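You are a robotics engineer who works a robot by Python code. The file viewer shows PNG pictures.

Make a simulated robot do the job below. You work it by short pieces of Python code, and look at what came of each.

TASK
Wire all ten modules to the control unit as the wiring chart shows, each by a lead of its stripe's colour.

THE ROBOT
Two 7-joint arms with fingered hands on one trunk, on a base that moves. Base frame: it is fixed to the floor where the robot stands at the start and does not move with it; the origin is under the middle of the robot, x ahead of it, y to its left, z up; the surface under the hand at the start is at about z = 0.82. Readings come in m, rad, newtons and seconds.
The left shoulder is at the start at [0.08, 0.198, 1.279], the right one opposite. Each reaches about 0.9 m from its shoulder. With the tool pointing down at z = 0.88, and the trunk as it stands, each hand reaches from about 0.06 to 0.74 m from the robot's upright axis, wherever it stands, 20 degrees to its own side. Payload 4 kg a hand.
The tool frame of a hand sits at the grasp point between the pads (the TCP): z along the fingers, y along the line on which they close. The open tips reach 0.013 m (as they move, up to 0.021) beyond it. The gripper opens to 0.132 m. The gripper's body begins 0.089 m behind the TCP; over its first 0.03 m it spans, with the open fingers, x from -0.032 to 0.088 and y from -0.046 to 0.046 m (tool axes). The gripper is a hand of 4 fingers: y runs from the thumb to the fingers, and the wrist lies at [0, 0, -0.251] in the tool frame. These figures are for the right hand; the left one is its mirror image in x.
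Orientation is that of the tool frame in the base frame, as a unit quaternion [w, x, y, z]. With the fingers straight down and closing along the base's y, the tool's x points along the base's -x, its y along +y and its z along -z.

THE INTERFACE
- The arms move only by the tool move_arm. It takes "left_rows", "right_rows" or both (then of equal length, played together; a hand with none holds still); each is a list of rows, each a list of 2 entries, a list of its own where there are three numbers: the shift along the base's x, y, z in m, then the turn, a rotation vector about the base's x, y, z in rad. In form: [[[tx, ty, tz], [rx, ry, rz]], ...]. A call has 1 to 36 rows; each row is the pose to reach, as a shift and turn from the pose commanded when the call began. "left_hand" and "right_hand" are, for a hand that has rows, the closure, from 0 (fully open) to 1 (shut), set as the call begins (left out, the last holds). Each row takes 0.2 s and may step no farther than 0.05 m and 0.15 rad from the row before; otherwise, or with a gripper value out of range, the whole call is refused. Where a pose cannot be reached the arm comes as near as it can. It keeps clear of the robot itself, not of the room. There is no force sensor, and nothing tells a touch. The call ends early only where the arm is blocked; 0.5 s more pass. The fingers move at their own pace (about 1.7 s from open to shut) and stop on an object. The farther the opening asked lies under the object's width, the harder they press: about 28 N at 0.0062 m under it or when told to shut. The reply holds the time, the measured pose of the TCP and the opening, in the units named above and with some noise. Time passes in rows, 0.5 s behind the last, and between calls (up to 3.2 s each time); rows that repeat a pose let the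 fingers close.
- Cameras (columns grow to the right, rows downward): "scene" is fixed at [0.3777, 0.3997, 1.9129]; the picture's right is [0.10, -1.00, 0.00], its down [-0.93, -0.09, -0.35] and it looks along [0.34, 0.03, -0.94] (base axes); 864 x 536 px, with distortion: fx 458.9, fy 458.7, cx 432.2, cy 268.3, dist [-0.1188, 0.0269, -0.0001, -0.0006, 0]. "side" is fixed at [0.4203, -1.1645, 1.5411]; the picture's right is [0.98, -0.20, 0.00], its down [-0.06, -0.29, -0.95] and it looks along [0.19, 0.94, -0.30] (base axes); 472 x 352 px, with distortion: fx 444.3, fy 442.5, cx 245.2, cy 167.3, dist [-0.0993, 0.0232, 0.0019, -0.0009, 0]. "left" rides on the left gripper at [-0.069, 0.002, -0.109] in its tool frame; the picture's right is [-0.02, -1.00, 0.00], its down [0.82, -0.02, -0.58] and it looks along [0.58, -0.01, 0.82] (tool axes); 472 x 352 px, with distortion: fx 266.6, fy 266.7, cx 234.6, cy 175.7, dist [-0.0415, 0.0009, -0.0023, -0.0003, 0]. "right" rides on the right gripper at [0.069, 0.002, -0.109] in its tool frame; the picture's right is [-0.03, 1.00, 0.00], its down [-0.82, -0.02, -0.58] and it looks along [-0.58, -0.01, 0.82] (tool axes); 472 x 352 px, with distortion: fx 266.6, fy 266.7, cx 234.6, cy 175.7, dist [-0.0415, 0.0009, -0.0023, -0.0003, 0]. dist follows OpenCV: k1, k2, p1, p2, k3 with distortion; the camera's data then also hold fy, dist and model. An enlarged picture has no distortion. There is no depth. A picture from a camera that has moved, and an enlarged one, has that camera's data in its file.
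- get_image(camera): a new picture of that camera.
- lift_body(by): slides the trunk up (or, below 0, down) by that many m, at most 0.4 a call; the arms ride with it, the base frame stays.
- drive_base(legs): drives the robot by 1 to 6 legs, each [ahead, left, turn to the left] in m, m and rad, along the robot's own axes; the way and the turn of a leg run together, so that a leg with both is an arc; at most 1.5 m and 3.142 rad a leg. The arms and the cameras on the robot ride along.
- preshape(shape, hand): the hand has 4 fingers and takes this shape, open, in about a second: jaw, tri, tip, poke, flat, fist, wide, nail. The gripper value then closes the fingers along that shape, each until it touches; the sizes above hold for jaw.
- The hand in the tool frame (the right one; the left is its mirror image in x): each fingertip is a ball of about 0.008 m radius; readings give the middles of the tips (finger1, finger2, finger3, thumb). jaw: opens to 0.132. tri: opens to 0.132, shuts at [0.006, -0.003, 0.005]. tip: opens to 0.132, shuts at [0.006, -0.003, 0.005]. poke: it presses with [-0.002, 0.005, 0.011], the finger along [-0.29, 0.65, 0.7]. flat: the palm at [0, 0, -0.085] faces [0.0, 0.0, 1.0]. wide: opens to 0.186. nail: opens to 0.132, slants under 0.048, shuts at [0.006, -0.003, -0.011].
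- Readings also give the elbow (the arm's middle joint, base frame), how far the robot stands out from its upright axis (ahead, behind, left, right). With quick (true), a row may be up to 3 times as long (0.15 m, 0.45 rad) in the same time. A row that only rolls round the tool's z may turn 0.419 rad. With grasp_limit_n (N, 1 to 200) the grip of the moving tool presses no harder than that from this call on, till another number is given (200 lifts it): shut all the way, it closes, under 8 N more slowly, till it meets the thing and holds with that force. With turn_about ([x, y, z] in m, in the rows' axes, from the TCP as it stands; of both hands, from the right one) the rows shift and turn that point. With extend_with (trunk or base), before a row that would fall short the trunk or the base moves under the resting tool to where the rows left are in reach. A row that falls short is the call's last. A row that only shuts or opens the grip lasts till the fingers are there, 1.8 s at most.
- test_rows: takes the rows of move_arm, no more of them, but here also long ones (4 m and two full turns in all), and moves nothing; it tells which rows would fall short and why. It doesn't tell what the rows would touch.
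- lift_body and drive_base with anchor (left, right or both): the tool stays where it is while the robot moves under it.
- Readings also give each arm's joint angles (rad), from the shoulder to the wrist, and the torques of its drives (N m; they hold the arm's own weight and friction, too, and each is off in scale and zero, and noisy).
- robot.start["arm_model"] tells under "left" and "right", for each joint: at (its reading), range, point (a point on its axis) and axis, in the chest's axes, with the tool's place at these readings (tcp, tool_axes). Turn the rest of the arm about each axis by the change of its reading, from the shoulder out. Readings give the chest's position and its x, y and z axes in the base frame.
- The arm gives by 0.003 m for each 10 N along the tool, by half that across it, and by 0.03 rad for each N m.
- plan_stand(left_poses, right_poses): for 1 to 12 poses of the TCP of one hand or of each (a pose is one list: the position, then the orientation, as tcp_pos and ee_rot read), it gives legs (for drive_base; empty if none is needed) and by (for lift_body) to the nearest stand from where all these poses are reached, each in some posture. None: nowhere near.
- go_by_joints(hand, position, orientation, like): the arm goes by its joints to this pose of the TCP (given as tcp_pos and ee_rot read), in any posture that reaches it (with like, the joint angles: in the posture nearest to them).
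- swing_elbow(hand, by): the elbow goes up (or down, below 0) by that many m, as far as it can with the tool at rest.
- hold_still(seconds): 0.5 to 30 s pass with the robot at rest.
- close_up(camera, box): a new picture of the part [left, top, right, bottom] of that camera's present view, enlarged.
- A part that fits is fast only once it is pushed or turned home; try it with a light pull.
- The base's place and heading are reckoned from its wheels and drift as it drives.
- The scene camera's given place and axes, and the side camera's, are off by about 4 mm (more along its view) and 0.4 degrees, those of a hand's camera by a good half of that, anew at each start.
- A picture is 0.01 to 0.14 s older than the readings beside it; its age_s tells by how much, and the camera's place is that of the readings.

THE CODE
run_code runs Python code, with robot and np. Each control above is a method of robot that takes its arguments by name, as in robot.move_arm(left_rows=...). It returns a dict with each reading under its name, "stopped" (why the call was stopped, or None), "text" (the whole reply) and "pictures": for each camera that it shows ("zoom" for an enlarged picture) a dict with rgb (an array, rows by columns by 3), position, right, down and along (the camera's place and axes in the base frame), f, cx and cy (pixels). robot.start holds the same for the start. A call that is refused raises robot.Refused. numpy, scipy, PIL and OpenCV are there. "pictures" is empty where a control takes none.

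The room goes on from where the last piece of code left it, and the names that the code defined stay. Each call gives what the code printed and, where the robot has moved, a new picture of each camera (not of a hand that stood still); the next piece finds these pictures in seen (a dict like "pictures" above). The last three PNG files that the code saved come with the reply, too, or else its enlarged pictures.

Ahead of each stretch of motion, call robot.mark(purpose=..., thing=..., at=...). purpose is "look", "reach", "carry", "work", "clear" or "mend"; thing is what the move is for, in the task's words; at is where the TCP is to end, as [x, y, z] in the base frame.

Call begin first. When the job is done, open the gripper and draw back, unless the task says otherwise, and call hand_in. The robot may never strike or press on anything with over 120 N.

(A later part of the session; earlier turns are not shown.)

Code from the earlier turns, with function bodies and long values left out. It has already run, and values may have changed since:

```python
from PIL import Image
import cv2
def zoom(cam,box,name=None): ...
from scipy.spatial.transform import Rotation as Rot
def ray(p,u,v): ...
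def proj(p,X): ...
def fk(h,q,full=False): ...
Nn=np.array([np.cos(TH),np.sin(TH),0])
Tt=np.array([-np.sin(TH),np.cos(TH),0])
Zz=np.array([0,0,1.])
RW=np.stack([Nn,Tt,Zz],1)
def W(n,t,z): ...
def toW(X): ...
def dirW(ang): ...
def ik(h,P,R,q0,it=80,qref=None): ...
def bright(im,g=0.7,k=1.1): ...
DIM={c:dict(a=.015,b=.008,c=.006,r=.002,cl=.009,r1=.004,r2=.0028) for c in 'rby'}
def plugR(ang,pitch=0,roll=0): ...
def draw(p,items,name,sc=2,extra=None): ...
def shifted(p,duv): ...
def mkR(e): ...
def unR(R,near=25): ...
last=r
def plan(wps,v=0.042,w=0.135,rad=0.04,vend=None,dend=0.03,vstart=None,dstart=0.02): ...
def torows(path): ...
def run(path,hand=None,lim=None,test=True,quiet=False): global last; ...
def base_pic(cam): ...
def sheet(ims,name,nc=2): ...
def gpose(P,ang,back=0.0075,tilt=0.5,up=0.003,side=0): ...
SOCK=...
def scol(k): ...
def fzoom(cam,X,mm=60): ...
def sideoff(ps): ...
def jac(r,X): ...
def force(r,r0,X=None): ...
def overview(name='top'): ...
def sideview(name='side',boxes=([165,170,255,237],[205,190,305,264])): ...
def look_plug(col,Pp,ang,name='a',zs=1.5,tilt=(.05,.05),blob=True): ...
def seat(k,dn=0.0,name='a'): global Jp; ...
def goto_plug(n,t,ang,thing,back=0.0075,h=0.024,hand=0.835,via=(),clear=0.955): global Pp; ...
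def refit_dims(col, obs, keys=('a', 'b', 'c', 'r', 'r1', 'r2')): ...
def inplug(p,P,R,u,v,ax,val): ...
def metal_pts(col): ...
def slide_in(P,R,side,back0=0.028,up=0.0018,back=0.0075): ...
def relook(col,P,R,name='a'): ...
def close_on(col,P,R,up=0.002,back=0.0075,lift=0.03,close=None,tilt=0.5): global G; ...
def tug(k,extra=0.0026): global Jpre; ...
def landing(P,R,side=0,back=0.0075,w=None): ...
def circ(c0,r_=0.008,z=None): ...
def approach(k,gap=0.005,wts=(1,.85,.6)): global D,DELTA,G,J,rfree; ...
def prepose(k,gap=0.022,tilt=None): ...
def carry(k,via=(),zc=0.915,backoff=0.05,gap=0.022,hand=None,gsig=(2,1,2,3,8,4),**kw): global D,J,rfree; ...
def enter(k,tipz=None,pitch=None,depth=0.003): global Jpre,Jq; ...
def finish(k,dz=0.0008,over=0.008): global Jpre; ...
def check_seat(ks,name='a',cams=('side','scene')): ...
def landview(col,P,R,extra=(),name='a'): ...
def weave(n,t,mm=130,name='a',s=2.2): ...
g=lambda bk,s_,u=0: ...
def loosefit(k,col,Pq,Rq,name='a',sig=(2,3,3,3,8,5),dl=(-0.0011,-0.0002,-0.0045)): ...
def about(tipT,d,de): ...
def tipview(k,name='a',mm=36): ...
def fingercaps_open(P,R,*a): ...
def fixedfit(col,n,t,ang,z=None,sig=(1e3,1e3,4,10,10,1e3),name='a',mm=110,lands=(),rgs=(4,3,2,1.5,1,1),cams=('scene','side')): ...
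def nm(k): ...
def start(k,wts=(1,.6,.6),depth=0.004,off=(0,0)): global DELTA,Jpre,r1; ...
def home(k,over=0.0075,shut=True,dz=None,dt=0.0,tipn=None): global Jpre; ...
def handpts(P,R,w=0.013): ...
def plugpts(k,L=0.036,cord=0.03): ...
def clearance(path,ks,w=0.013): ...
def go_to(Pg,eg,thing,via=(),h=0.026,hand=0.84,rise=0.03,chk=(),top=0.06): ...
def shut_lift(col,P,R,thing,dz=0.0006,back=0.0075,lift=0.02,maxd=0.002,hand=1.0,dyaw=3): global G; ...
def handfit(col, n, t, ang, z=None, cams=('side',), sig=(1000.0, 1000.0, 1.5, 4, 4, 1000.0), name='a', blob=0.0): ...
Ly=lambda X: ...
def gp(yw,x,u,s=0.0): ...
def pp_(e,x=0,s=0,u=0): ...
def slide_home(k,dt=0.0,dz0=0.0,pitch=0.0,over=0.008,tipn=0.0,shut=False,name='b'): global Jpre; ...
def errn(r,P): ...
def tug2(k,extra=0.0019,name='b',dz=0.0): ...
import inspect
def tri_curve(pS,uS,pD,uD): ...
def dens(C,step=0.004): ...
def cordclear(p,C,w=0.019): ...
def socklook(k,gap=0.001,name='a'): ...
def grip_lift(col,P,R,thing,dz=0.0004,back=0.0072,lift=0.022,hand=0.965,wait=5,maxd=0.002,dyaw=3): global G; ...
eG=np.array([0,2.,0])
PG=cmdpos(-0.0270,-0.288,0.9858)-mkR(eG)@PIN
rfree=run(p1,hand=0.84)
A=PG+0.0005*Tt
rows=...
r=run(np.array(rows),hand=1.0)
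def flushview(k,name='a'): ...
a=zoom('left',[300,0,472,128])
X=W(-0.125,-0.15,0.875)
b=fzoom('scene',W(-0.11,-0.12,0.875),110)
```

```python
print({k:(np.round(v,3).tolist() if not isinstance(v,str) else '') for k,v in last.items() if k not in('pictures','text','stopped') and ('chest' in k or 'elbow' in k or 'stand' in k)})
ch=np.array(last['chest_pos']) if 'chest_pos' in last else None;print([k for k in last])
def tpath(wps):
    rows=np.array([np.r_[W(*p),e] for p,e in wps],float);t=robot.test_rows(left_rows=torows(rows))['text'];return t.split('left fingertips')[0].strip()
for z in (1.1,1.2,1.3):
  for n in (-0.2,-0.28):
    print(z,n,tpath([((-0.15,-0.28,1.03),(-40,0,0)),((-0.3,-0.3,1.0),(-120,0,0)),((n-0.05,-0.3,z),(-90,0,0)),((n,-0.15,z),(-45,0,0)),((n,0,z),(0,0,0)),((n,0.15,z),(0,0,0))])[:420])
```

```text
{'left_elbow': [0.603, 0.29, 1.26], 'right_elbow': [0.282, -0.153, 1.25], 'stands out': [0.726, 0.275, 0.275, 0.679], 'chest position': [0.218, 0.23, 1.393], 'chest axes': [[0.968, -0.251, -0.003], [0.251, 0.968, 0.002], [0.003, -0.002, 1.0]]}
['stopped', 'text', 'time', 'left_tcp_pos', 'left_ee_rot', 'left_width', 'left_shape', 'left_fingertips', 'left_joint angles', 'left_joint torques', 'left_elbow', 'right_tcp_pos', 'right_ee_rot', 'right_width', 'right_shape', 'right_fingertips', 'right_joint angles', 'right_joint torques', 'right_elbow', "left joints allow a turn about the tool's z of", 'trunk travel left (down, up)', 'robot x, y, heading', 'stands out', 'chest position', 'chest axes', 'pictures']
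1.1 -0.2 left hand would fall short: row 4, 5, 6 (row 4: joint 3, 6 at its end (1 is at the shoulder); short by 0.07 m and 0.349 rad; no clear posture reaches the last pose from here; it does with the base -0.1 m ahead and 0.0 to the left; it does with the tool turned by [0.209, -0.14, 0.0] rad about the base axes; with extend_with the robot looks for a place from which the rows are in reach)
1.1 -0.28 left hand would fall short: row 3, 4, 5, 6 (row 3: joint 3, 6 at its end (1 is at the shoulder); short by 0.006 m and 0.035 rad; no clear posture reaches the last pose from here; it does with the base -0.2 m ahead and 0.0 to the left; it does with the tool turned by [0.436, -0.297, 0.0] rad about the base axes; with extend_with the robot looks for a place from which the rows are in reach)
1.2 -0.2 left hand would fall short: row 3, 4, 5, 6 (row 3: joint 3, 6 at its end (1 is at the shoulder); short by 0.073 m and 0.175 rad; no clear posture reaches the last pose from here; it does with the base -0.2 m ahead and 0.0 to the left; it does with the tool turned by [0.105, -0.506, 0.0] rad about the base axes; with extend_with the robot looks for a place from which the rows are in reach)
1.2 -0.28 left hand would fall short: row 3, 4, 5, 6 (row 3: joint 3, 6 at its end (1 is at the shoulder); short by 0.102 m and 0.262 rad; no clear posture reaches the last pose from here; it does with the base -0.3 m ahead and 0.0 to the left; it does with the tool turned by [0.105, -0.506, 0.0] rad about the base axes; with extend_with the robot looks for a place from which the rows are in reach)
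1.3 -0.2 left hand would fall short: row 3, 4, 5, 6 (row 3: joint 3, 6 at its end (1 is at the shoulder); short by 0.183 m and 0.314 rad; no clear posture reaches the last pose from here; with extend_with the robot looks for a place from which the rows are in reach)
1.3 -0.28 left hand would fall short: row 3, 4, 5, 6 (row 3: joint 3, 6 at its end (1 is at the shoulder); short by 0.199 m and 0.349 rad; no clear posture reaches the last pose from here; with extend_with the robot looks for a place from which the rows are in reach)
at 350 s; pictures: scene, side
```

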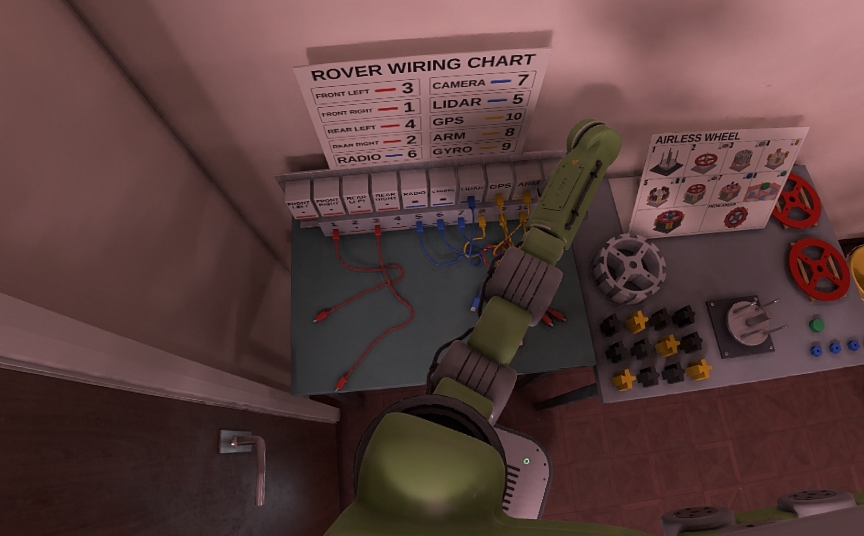

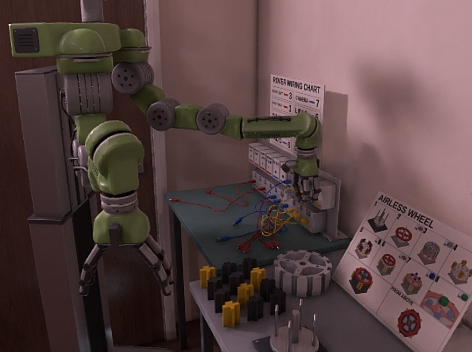

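```python
print(last['trunk travel left (down, up)'],toW(np.array(last['chest position'])),last['robot x, y, heading'],last['right_tcp_pos'],toW(np.array(last['right_tcp_pos'])),toW(np.array(last['right_elbow'])))
for j in robot.start['arm_model']['left']['joints'] if 'joints' in robot.start['arm_model']['left'] else robot.start['arm_model']['left'].items(): print(j)
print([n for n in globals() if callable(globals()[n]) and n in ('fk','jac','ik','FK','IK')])
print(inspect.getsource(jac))
```

```text
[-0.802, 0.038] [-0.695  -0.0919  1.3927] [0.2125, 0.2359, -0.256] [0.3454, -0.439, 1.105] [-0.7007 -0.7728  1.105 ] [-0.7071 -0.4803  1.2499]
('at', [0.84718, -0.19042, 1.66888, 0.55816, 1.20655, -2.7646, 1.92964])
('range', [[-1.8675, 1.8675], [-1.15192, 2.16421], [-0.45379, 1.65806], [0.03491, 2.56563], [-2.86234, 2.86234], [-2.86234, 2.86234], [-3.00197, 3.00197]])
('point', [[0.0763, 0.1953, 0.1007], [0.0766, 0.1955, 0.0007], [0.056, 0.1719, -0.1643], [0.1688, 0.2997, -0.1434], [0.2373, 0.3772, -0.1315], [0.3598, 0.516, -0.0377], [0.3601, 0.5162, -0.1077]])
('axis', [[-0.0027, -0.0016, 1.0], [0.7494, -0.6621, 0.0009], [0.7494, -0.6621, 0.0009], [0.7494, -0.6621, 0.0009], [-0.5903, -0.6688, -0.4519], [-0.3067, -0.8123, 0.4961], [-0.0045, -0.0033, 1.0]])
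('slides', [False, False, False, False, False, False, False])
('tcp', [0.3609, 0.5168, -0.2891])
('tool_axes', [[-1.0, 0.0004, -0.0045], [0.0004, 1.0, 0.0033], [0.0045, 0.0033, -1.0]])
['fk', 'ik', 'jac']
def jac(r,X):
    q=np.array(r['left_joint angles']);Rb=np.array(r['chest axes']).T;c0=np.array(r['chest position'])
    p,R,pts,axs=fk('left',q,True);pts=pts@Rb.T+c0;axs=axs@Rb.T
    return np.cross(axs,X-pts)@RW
at 350 s; pictures: none, as the robot has not moved
```

```python
q=np.array(last['left_joint angles']);Rb=np.array(last['chest axes']).T;c0=np.array(last['chest position']);p,R,pts,axs=fk('left',q,True);print([toW(Rb@x+c0).round(3).tolist() for x in pts])
```

```text
[[-0.541, 0.05, 1.493], [-0.541, 0.051, 1.393], [-0.45, -0.013, 1.267], [-0.31, -0.112, 1.26], [-0.228, -0.17, 1.232], [-0.059, -0.289, 1.248], [-0.056, -0.289, 1.179]]
at 350 s; pictures: none, as the robot has not moved
```

```python
def leanE(yaw,lean,az):
    ax=np.cross(-Zz,dirW(az));Rl=Rot.from_rotvec(ax*np.radians(lean)).as_matrix();e=np.array(unR(Rl@mkR([yaw,0,0])),float);e[0]=yaw+(e[0]-yaw+180)%360-180;return e
def ikpath(path,q=None):
    q=np.array(last['left_joint angles']) if q is None else q;Rb=np.array(last['chest axes']).T;c0=np.array(last['chest position']);out=[]
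    for p in path:
        q,er=ik('left',Rb.T@(p[:3]-c0),Rb.T@mkR(p[3:]),q);out.append((q.copy(),er))
    return out
base=[((-0.15,-0.28,1.03),(-40,0,0)),((-0.25,-0.28,0.95),(-90,0,0)),((-0.24,-0.1,0.96),(-20,0,0)),((-0.23,0.05,0.98),(30,0,0))]
for (n,t,z) in [(-0.25,0.28,1.1),(-0.25,0.28,1.18),(-0.2,0.28,1.2),(-0.15,0.28,1.25),(-0.33,0.3,1.05),(-0.35,0.3,0.98)]:
    for lean in (0,20,35,50):
        az=np.degrees(np.arctan2(t-0.05,n+0.541));e=leanE(60,lean,az)
        r_=tpath(base+[((n*0.5-0.11,0.17,(z+0.98)/2),leanE(50,lean*0.7,az)),((n,t,z),e)])
        if 'every row' in r_: print((n,t,z),lean,e.round(0),'ok');break
    else: print((n,t,z),'no',r_[:200])
```

```text
(-0.25, 0.28, 1.1) 20 [61. 19. -8.] ok
(-0.25, 0.28, 1.18) 35 [ 64.  32. -15.] ok
(-0.2, 0.28, 1.2) 35 [ 65.  31. -17.] ok
(-0.15, 0.28, 1.25) 35 [ 65.  30. -19.] ok
(-0.33, 0.3, 1.05) 20 [61. 20. -4.] ok
(-0.35, 0.3, 0.98) 0 [60. -0.  0.] ok
at 350 s; pictures: scene, side
```

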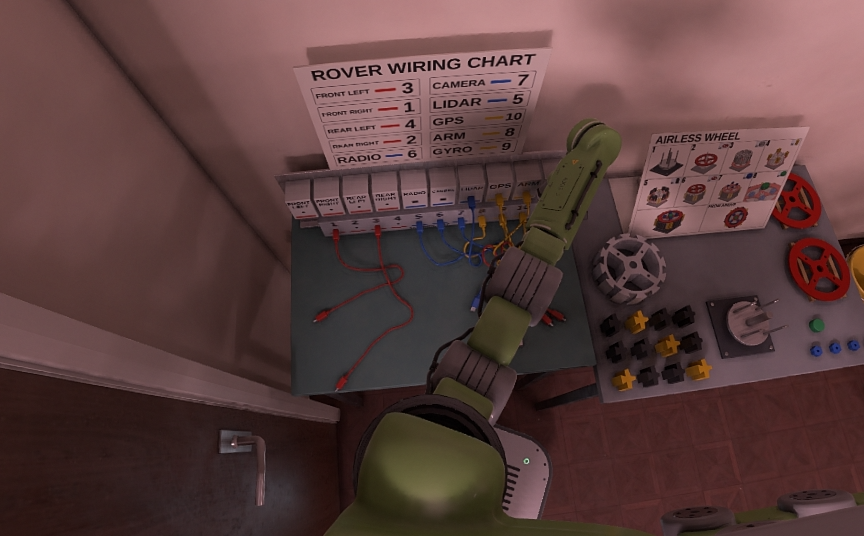

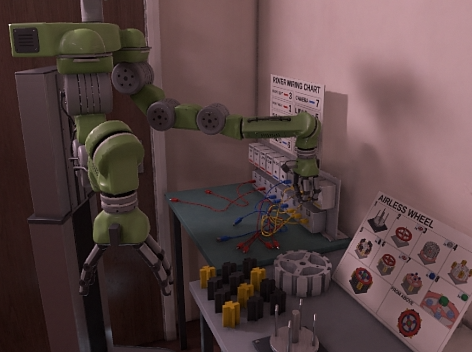

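```python
pA=robot.get_image(camera='scene')['pictures']['scene'];pB=robot.get_image(camera='side')['pictures']['side']
pA=base_pic('scene');pB=base_pic('side')
o,d=ray(pA,190,135);o2,d2=ray(pB,259,120);x=np.linalg.lstsq(np.c_[d[:2],-d2[:2]],(o2-o)[:2],rcond=None)[0];print('corner',toW(o+x[0]*d))
Pr,Rr=fixedfit('r',-0.262,-0.287,-135,lands=[(0.007,0)],mm=130)
```

```text
corner [0.136  0.4988 1.1304]
[-0.2632 -0.2848  0.8434] [-129.3    0.1   -2.2] {'med': 0.19, 'n': 157, 'sd': [0.08, 0.09, 0.15, 1.92, 1.05, 0.45]}
at 350 s; pictures: a.png
```

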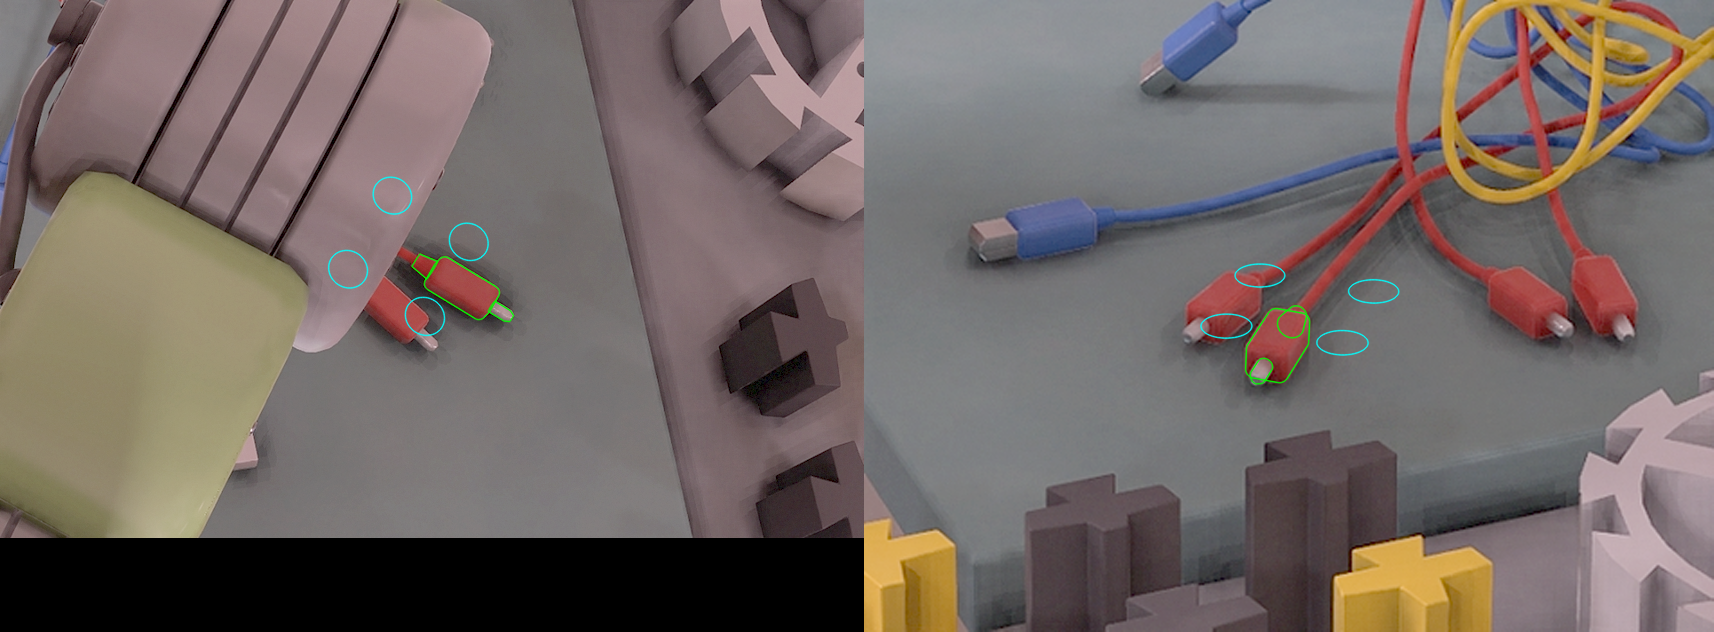

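```python
Pr,Rr=fixedfit('r',-0.269,-0.252,-138,z=0.8430,sig=(1e3,1e3,0.7,2,2,1e3),lands=[(0.007,0)],mm=110)
```

```text
[-0.2692 -0.2548  0.8436] [-141.2    0.1   -1.8] {'med': 0.25, 'n': 130, 'sd': [0.1, 0.09, 0.12, 1.45, 0.79, 0.53]}
at 350 s; pictures: a.png
```

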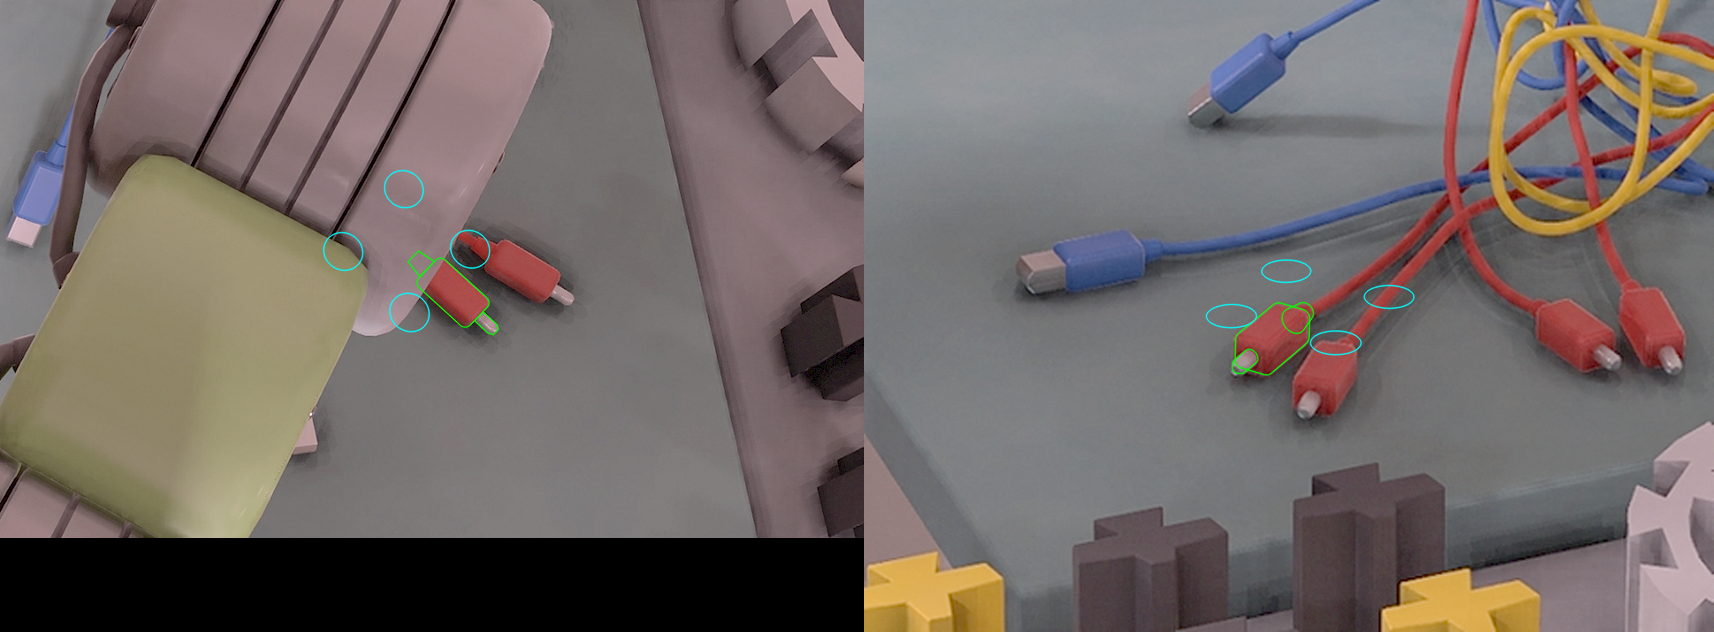

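```python
DELTA=np.array([-0.0006,0.0002,-0.0036])
Pc=Pr-RW@DELTA;Pg,eg=gpose(Pc,-144,back=0.008,up=0.0005,tilt=-1)
r=go_to(Pg,eg,'red lead at the front right',via=[(W(-0.2,-0.285,0.985),np.array([-85,0,0.]))],h=0.024,hand=0.87,rise=0.03,chk=['GYRO','ARM'])
check_seat(['GYRO','ARM','GPS'],'b',cams=('side',));P4,R4_=look_plug('r',Pc,-141,blob=False)
```

```text
29 rows {'GYRO': (np.float64(19.8), 2), 'ARM': (np.float64(35.6), 0)}
t 356.3 stop None W [-0.2489 -0.238   0.8771] e [-144.     -0.81   -0.14] err mm [-1.24  1.79  0.08] w 0.0171 q [-0.344, -0.126, 0.735, 1.155, 0.764, -2.201, -2.513] cz 1.3895
GYRO front gap mm -0.04 t,z [0.2 0.4] [-0.9 -1.1 -0.3] 0.15 70 0.27
ARM front gap mm -0.06 t,z [0.  0.1] [-0.5 -0.  -0.2] 0.1 66 0.27
GPS front gap mm -0.06 t,z [-0.1 -0.2] [ 0.2  0.6 -0.2] 0.12 66 0.27
plug [-0.2654 -0.2533  0.8473] [-141.67    0.      0.  ] {'med': 0.22, 'n': 131, 'sd': [0.15, 0.12, 0.27, 0.05, 0.05, 0.12]}
at 356 s; pictures: scene, left, side, b.png, a.png
```

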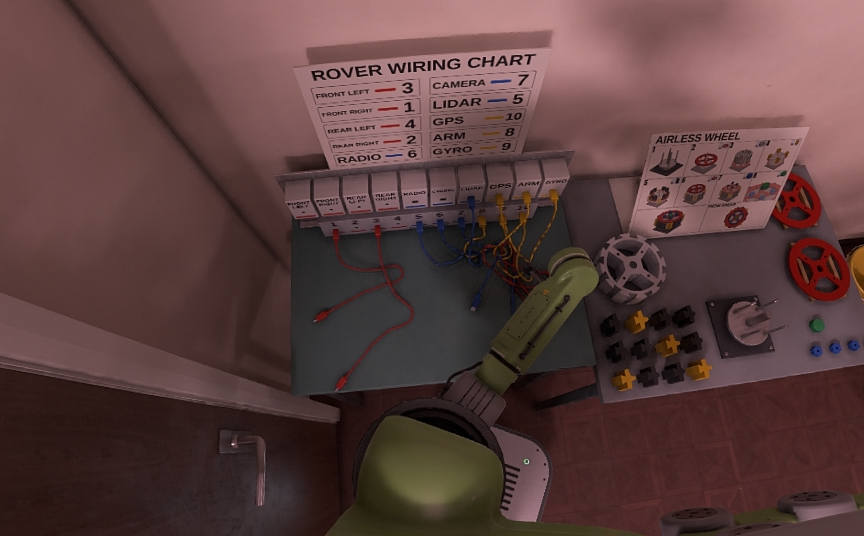

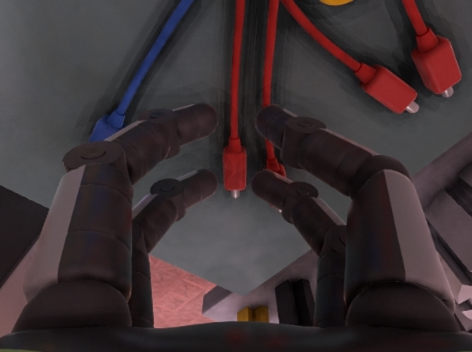

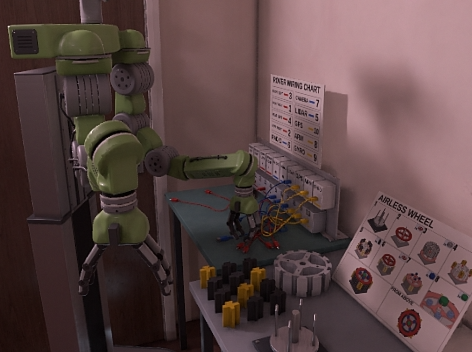

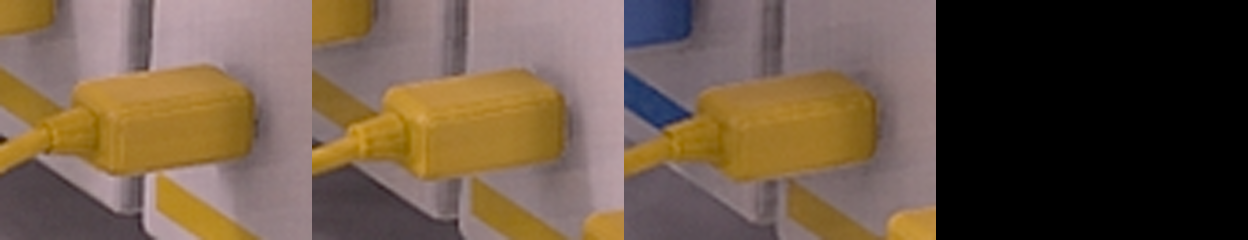

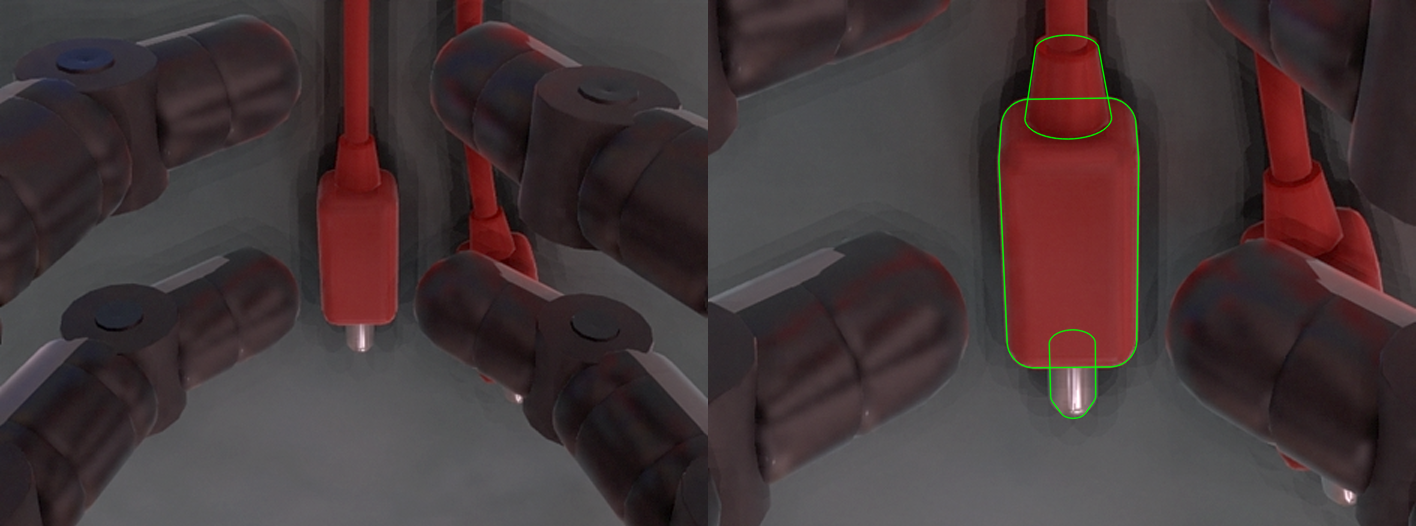

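```python
weave(-0.14,-0.17,mm=190,name='w',s=1.5)
Pa,eg=gpose(P4,-143,back=0.008,up=0.0002,tilt=-1,side=-0.0012);Pg,eg=gpose(P4,-143,back=0.008,up=0.0002,tilt=-1,side=0.0012)
robot.mark(purpose='reach',thing='red lead at the front right',at=Pg.tolist());print(toW(Pg))
run(plan([(Pa+0.015*Zz,eg),(Pa+0.007*Zz,eg),(Pg,eg)],v=0.008,vend=0.004,dend=0.006,rad=0.004));P4,R4_=relook('r',P4,R4_)
```

```text
[-0.244  -0.2387  0.8528]
t 358.2 stop None W [-0.2442 -0.2364  0.855 ] e [-143.39   -0.92   -0.09] err mm [-0.19  2.33  2.23] w 0.0171 q [-0.337, -0.093, 0.67, 1.133, 0.709, -2.11, -2.562] cz 1.3901
pinch in plug [-8.07  1.72  3.62] [-0.2658 -0.253   0.8439] [-142.6    0.2    0. ] {'med': 0.26, 'n': 114, 'sd': [0.22, 0.17, 0.36, 0.28, 0.71, 0.14]}
at 358 s; pictures: scene, left, side, w.png, w2.png, a.png
```

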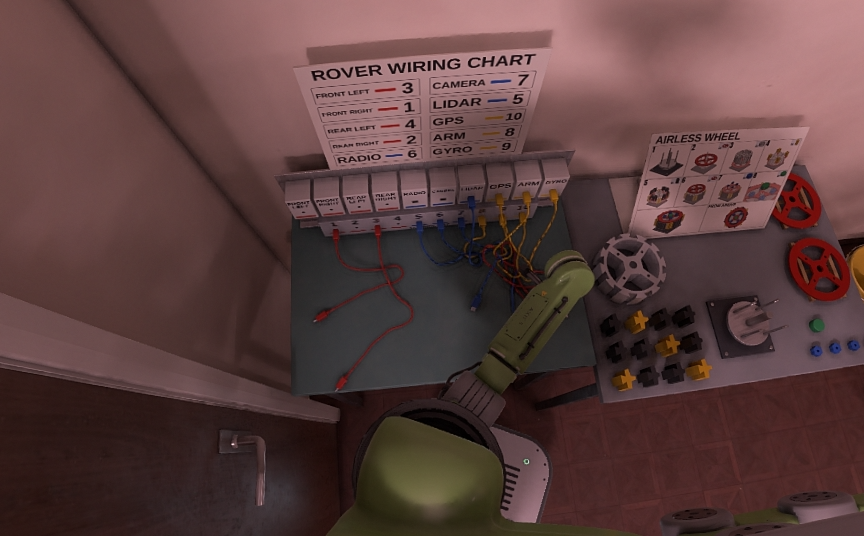

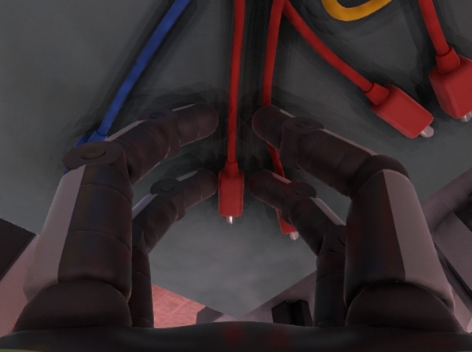

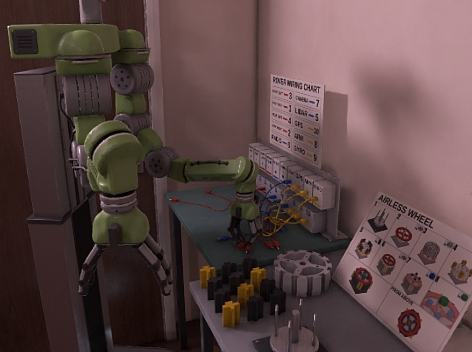

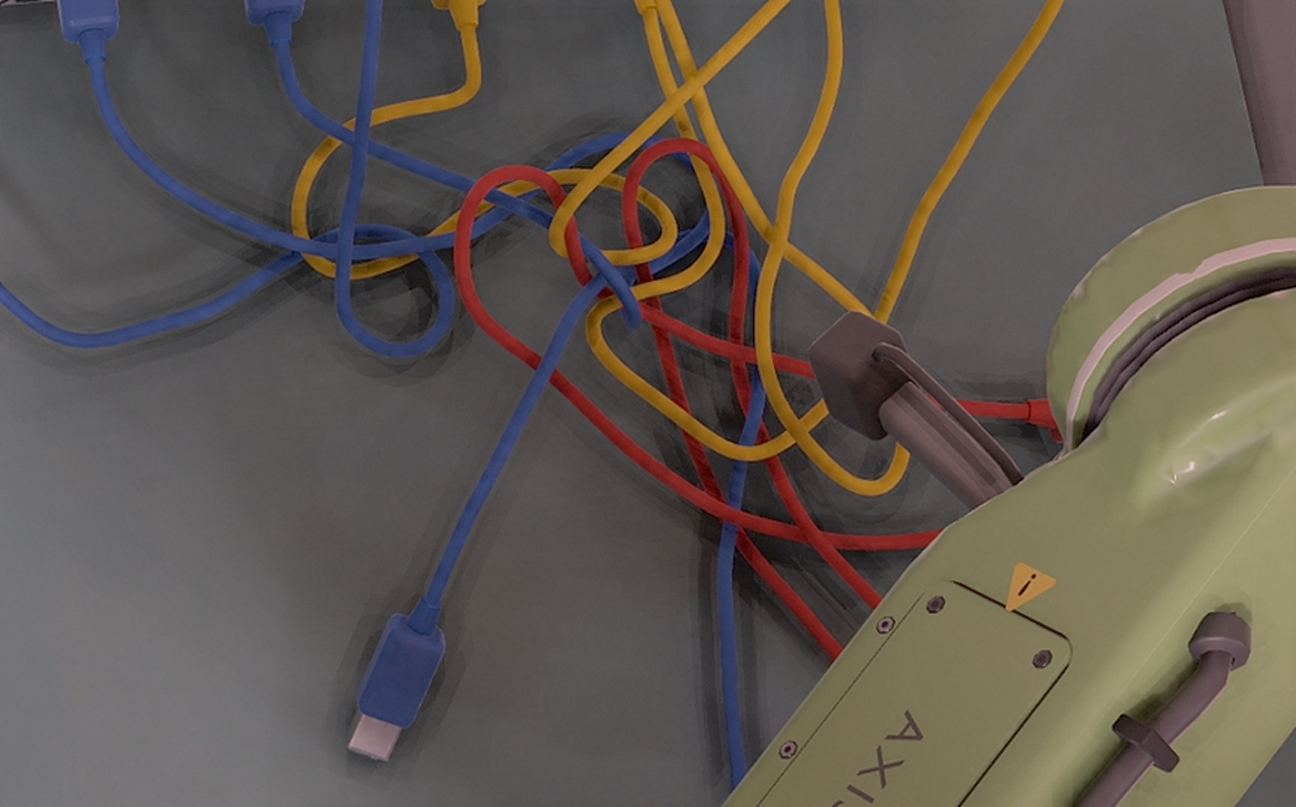

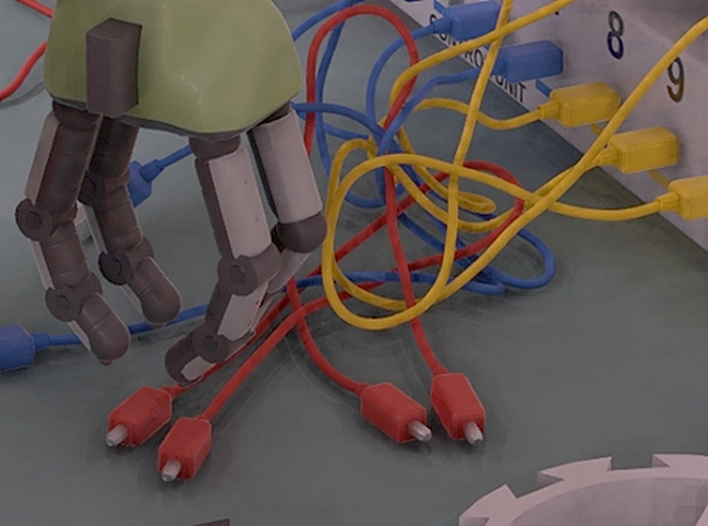

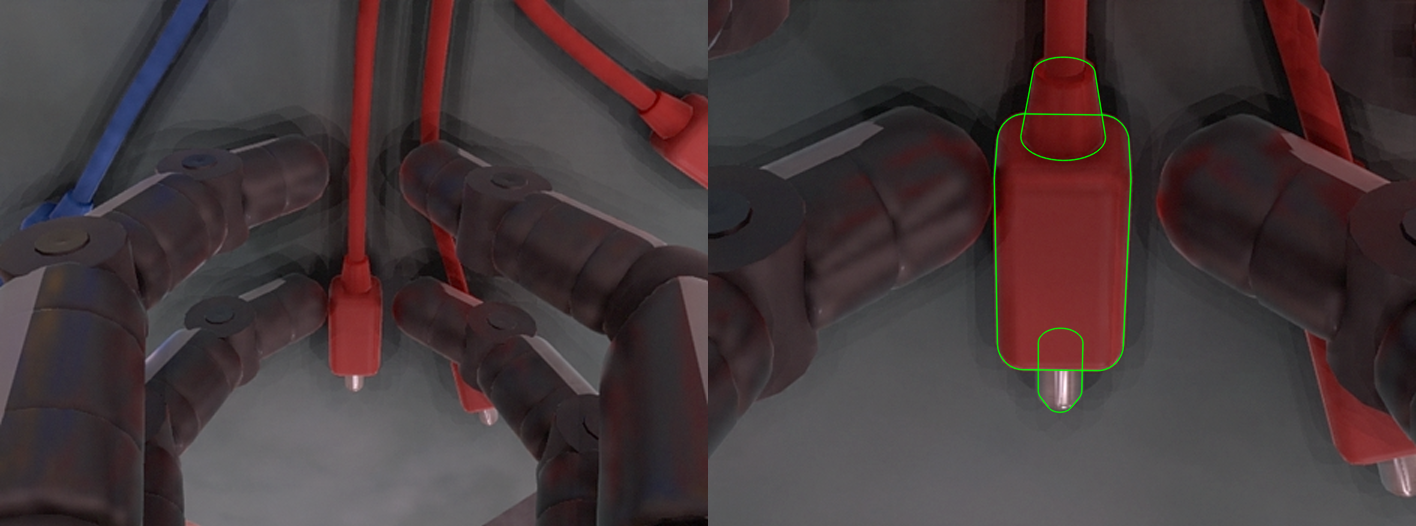

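```python
grip_lift('r',P4,R4_,'red lead out of the weave',dz=0.0002,back=0.0076,lift=0.02,hand=0.98,wait=5)
```

```text
t 360.3 stop None W [-0.2465 -0.2379  0.8737] e [-142.62   -0.98    0.06] err mm [-1.03 -0.41  0.73] w 0.0065 q [-0.339, -0.124, 0.73, 1.152, 0.75, -2.182, -2.508] cz 1.3885
G [26.11  0.18  7.69] ypr [ 0.08 -0.52 -0.01] {'med': 0.2, 'n': 76, 'sd': [0.31, 0.25, 0.54, 1.0, 1.1, 0.2]} [[-0.0182, 0.0027, 0.0024], [0.0178, 0.0123, 0.0047], [0.0185, -0.0118, 0.0051], [-0.0184, -0.0071, 0.0036]]
at 360 s; pictures: scene, left, side, a.png
```

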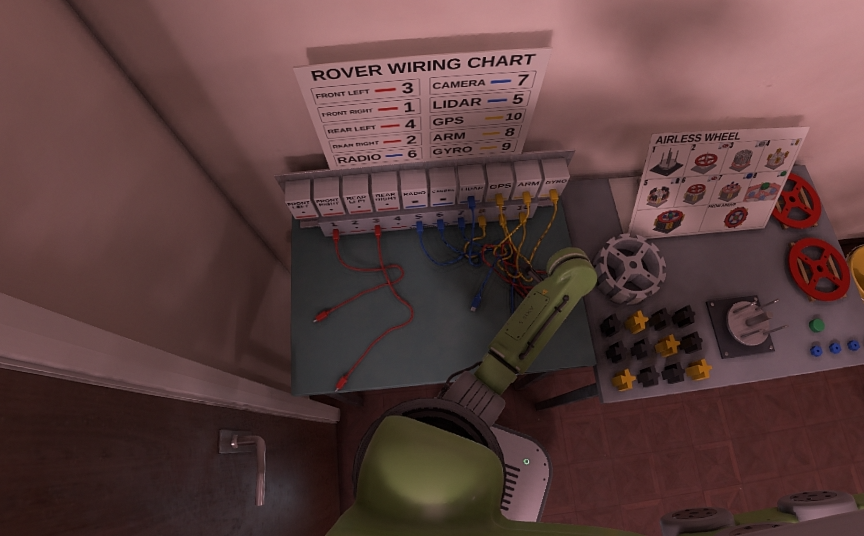

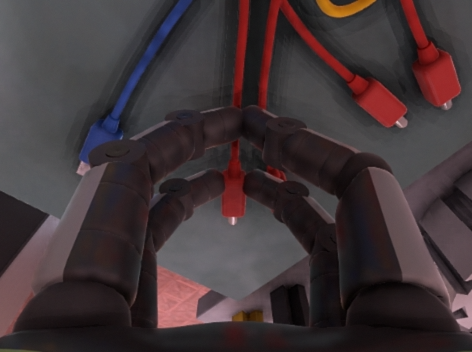

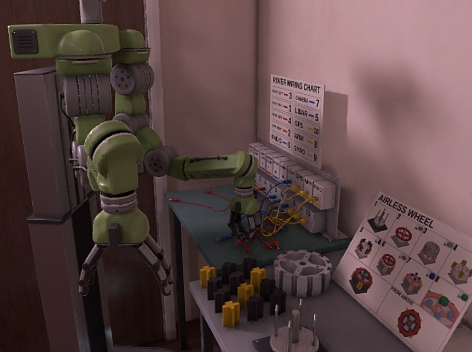

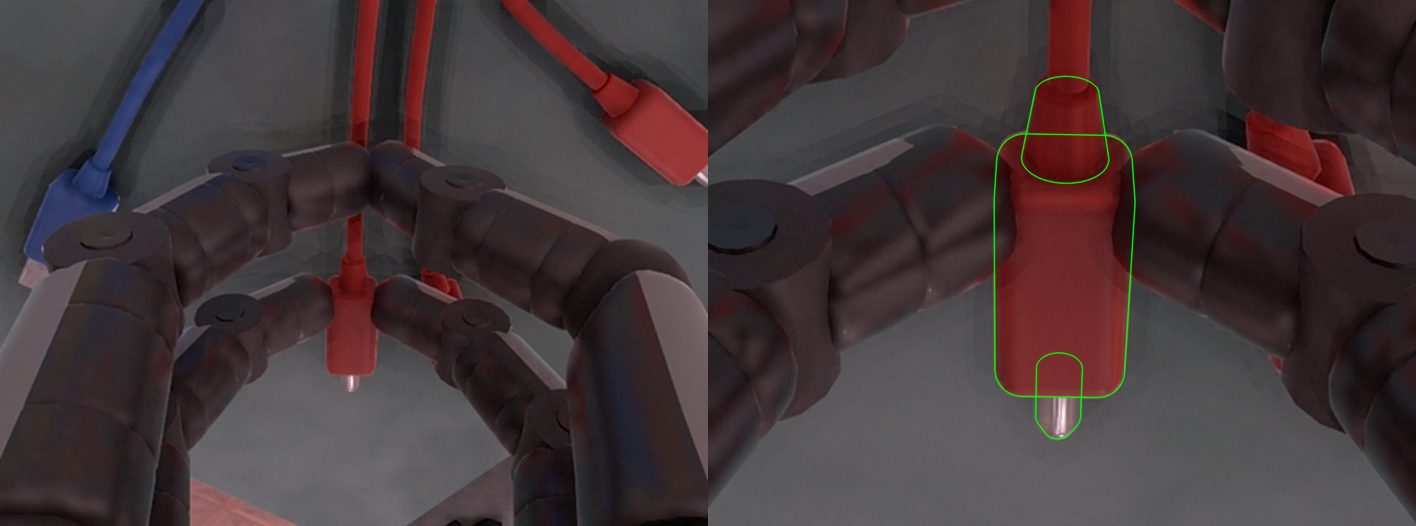

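```python
def sv(box=(205,190,305,264),name='side',s=2.4): Image.fromarray(cv2.resize(bright(zoom('side',list(box))['rgb'],0.62),None,fx=s,fy=s,interpolation=cv2.INTER_CUBIC)).save(name+'.png')
X=W(-0.365,-0.305,0.915);robot.mark(purpose='work',thing='draw the red lead out of the weave',at=X.tolist())
rfree=last;r=run(plan([(X,np.array([-145,4,0.]))],v=0.022));print(force(r,rfree));sv((200,195,300,270));weave(-0.18,-0.19,mm=210,name='w',s=1.4)
```

```text
t 362.6 stop None W [-0.3653 -0.3037  0.9148] e [-144.98    3.81   -0.13] err mm [-0.3   1.33 -0.2 ] w 0.0058 q [-0.625, -0.257, 0.937, 1.164, 0.927, -2.325, -2.149] cz 1.3886
(array([-1.4, -1.2, -1.3]), 2.7)
at 364 s; pictures: scene, left, side, side.png, w.png, w2.png
```

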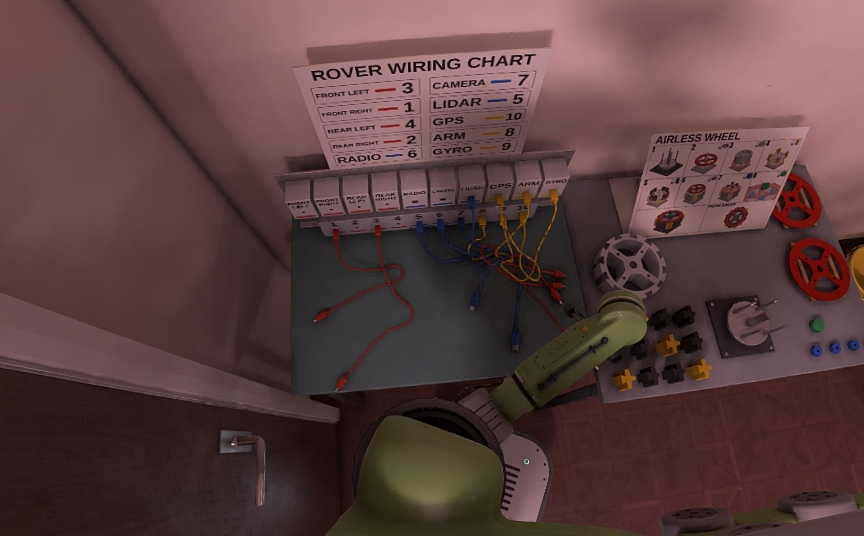

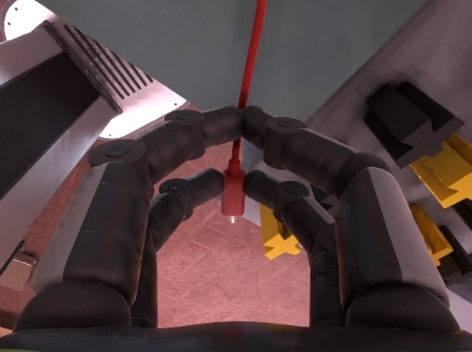

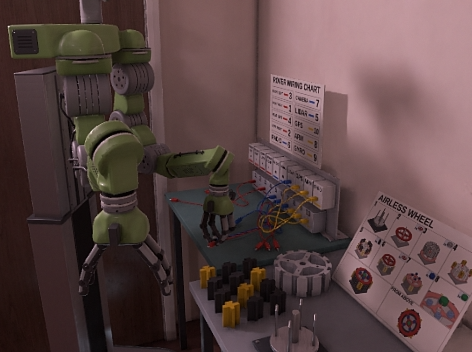

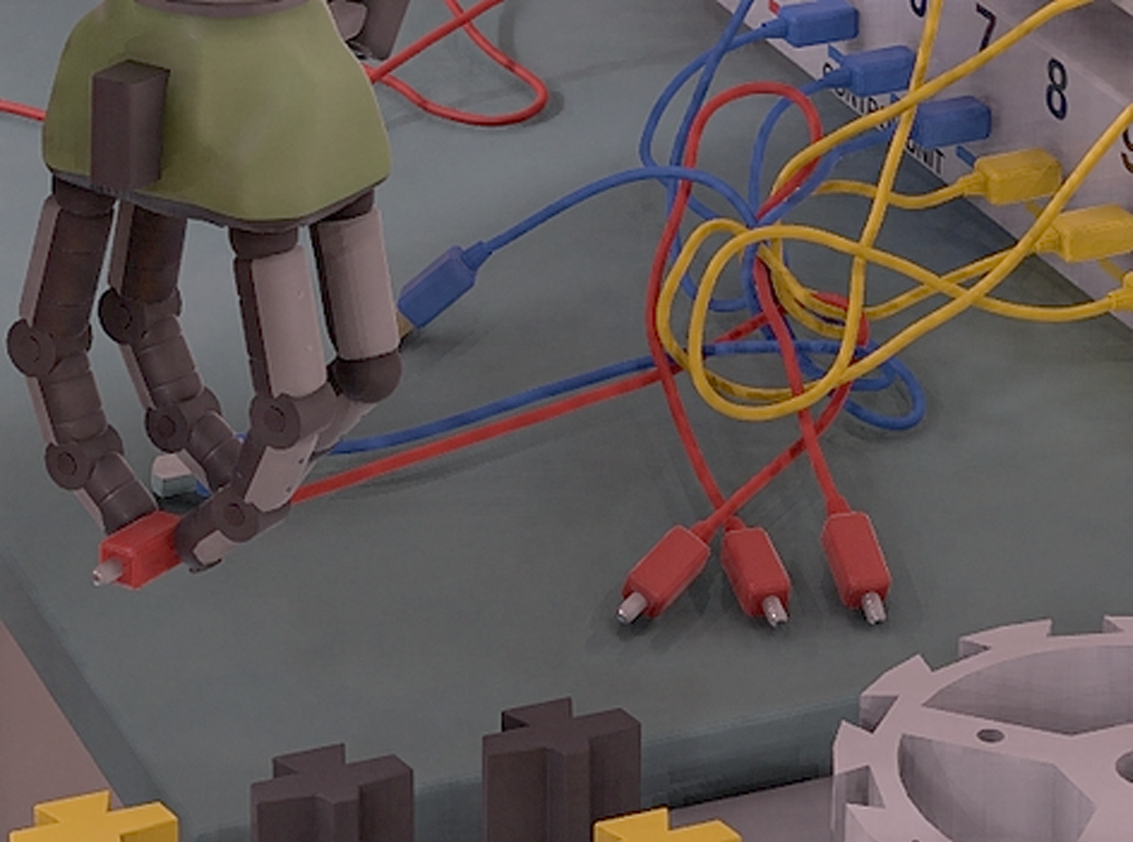

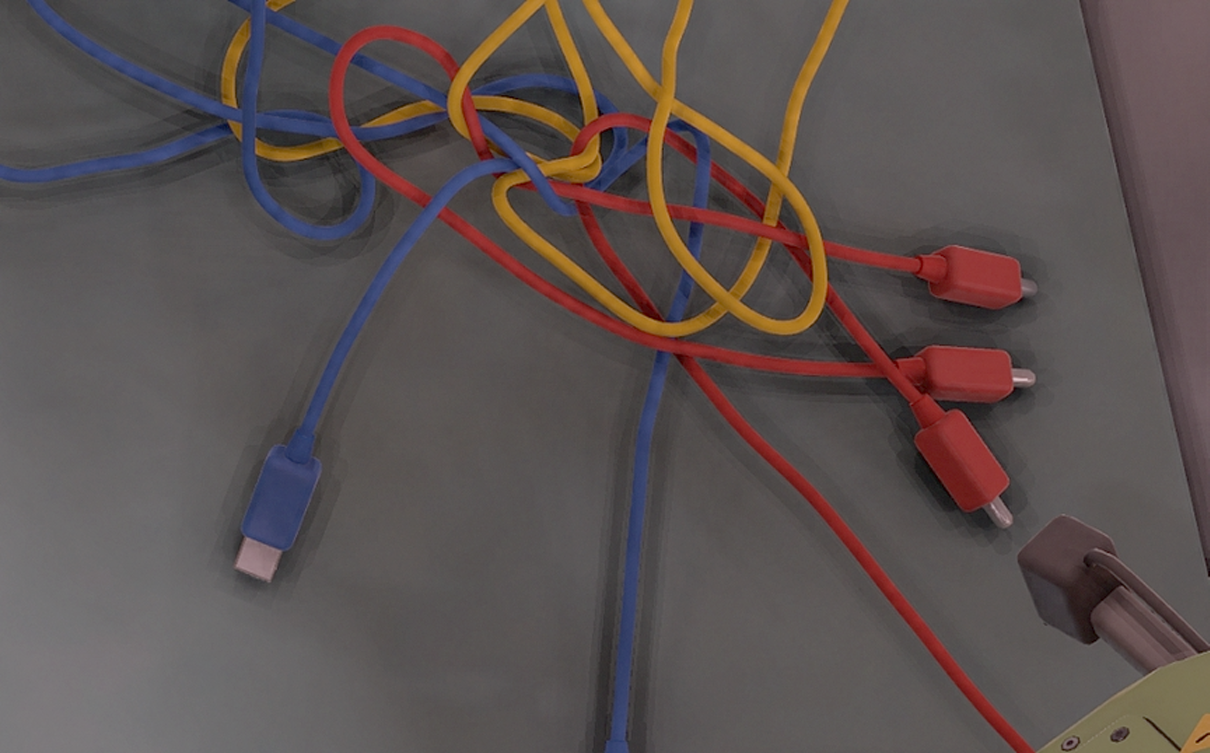

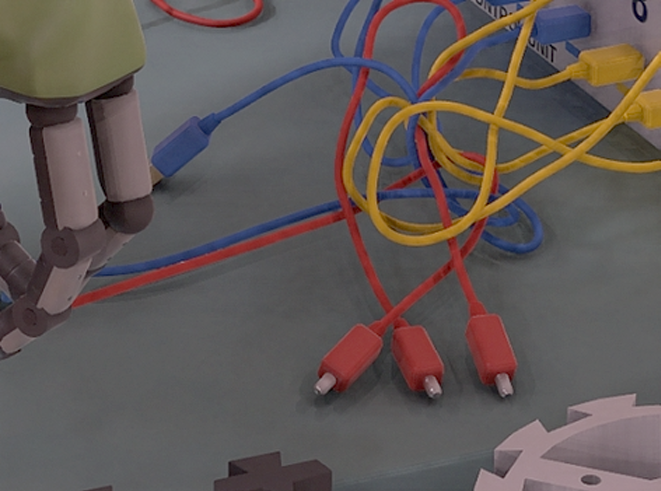

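```python
print(tpath([((-0.42,-0.375,0.935),(-138,4,0)),((-0.47,-0.44,0.955),(-135,6,0)),((-0.52,-0.51,0.975),(-135,8,0))]))
def pull(X,e,v=0.018,thing='draw the red lead out of the weave',wv=(-0.17,-0.19,210),box=(215,195,300,259)):
    X=W(*X);robot.mark(purpose='work',thing=thing,at=X.tolist());r0=last
    r=run(plan([(X,np.array(e,float))],v=v));print(force(r,r0));sv(box);weave(wv[0],wv[1],mm=wv[2],name='w',s=1.4);sv(box,'w2')
pull((-0.42,-0.37,0.93),(-138,4,0))
```

```text
every row is in reach
t 365.8 stop None W [-0.4205 -0.3681  0.9306] e [-138.15    4.05   -0.1 ] err mm [-0.48  1.88  0.6 ] w 0.0045 q [-0.812, -0.127, 0.951, 1.019, 0.892, -2.278, -1.878] cz 1.3886
(array([-0.1, -0.4,  2.2]), 1.5)
at 367 s; pictures: scene, left, side, side.png, w.png, w2.png
```

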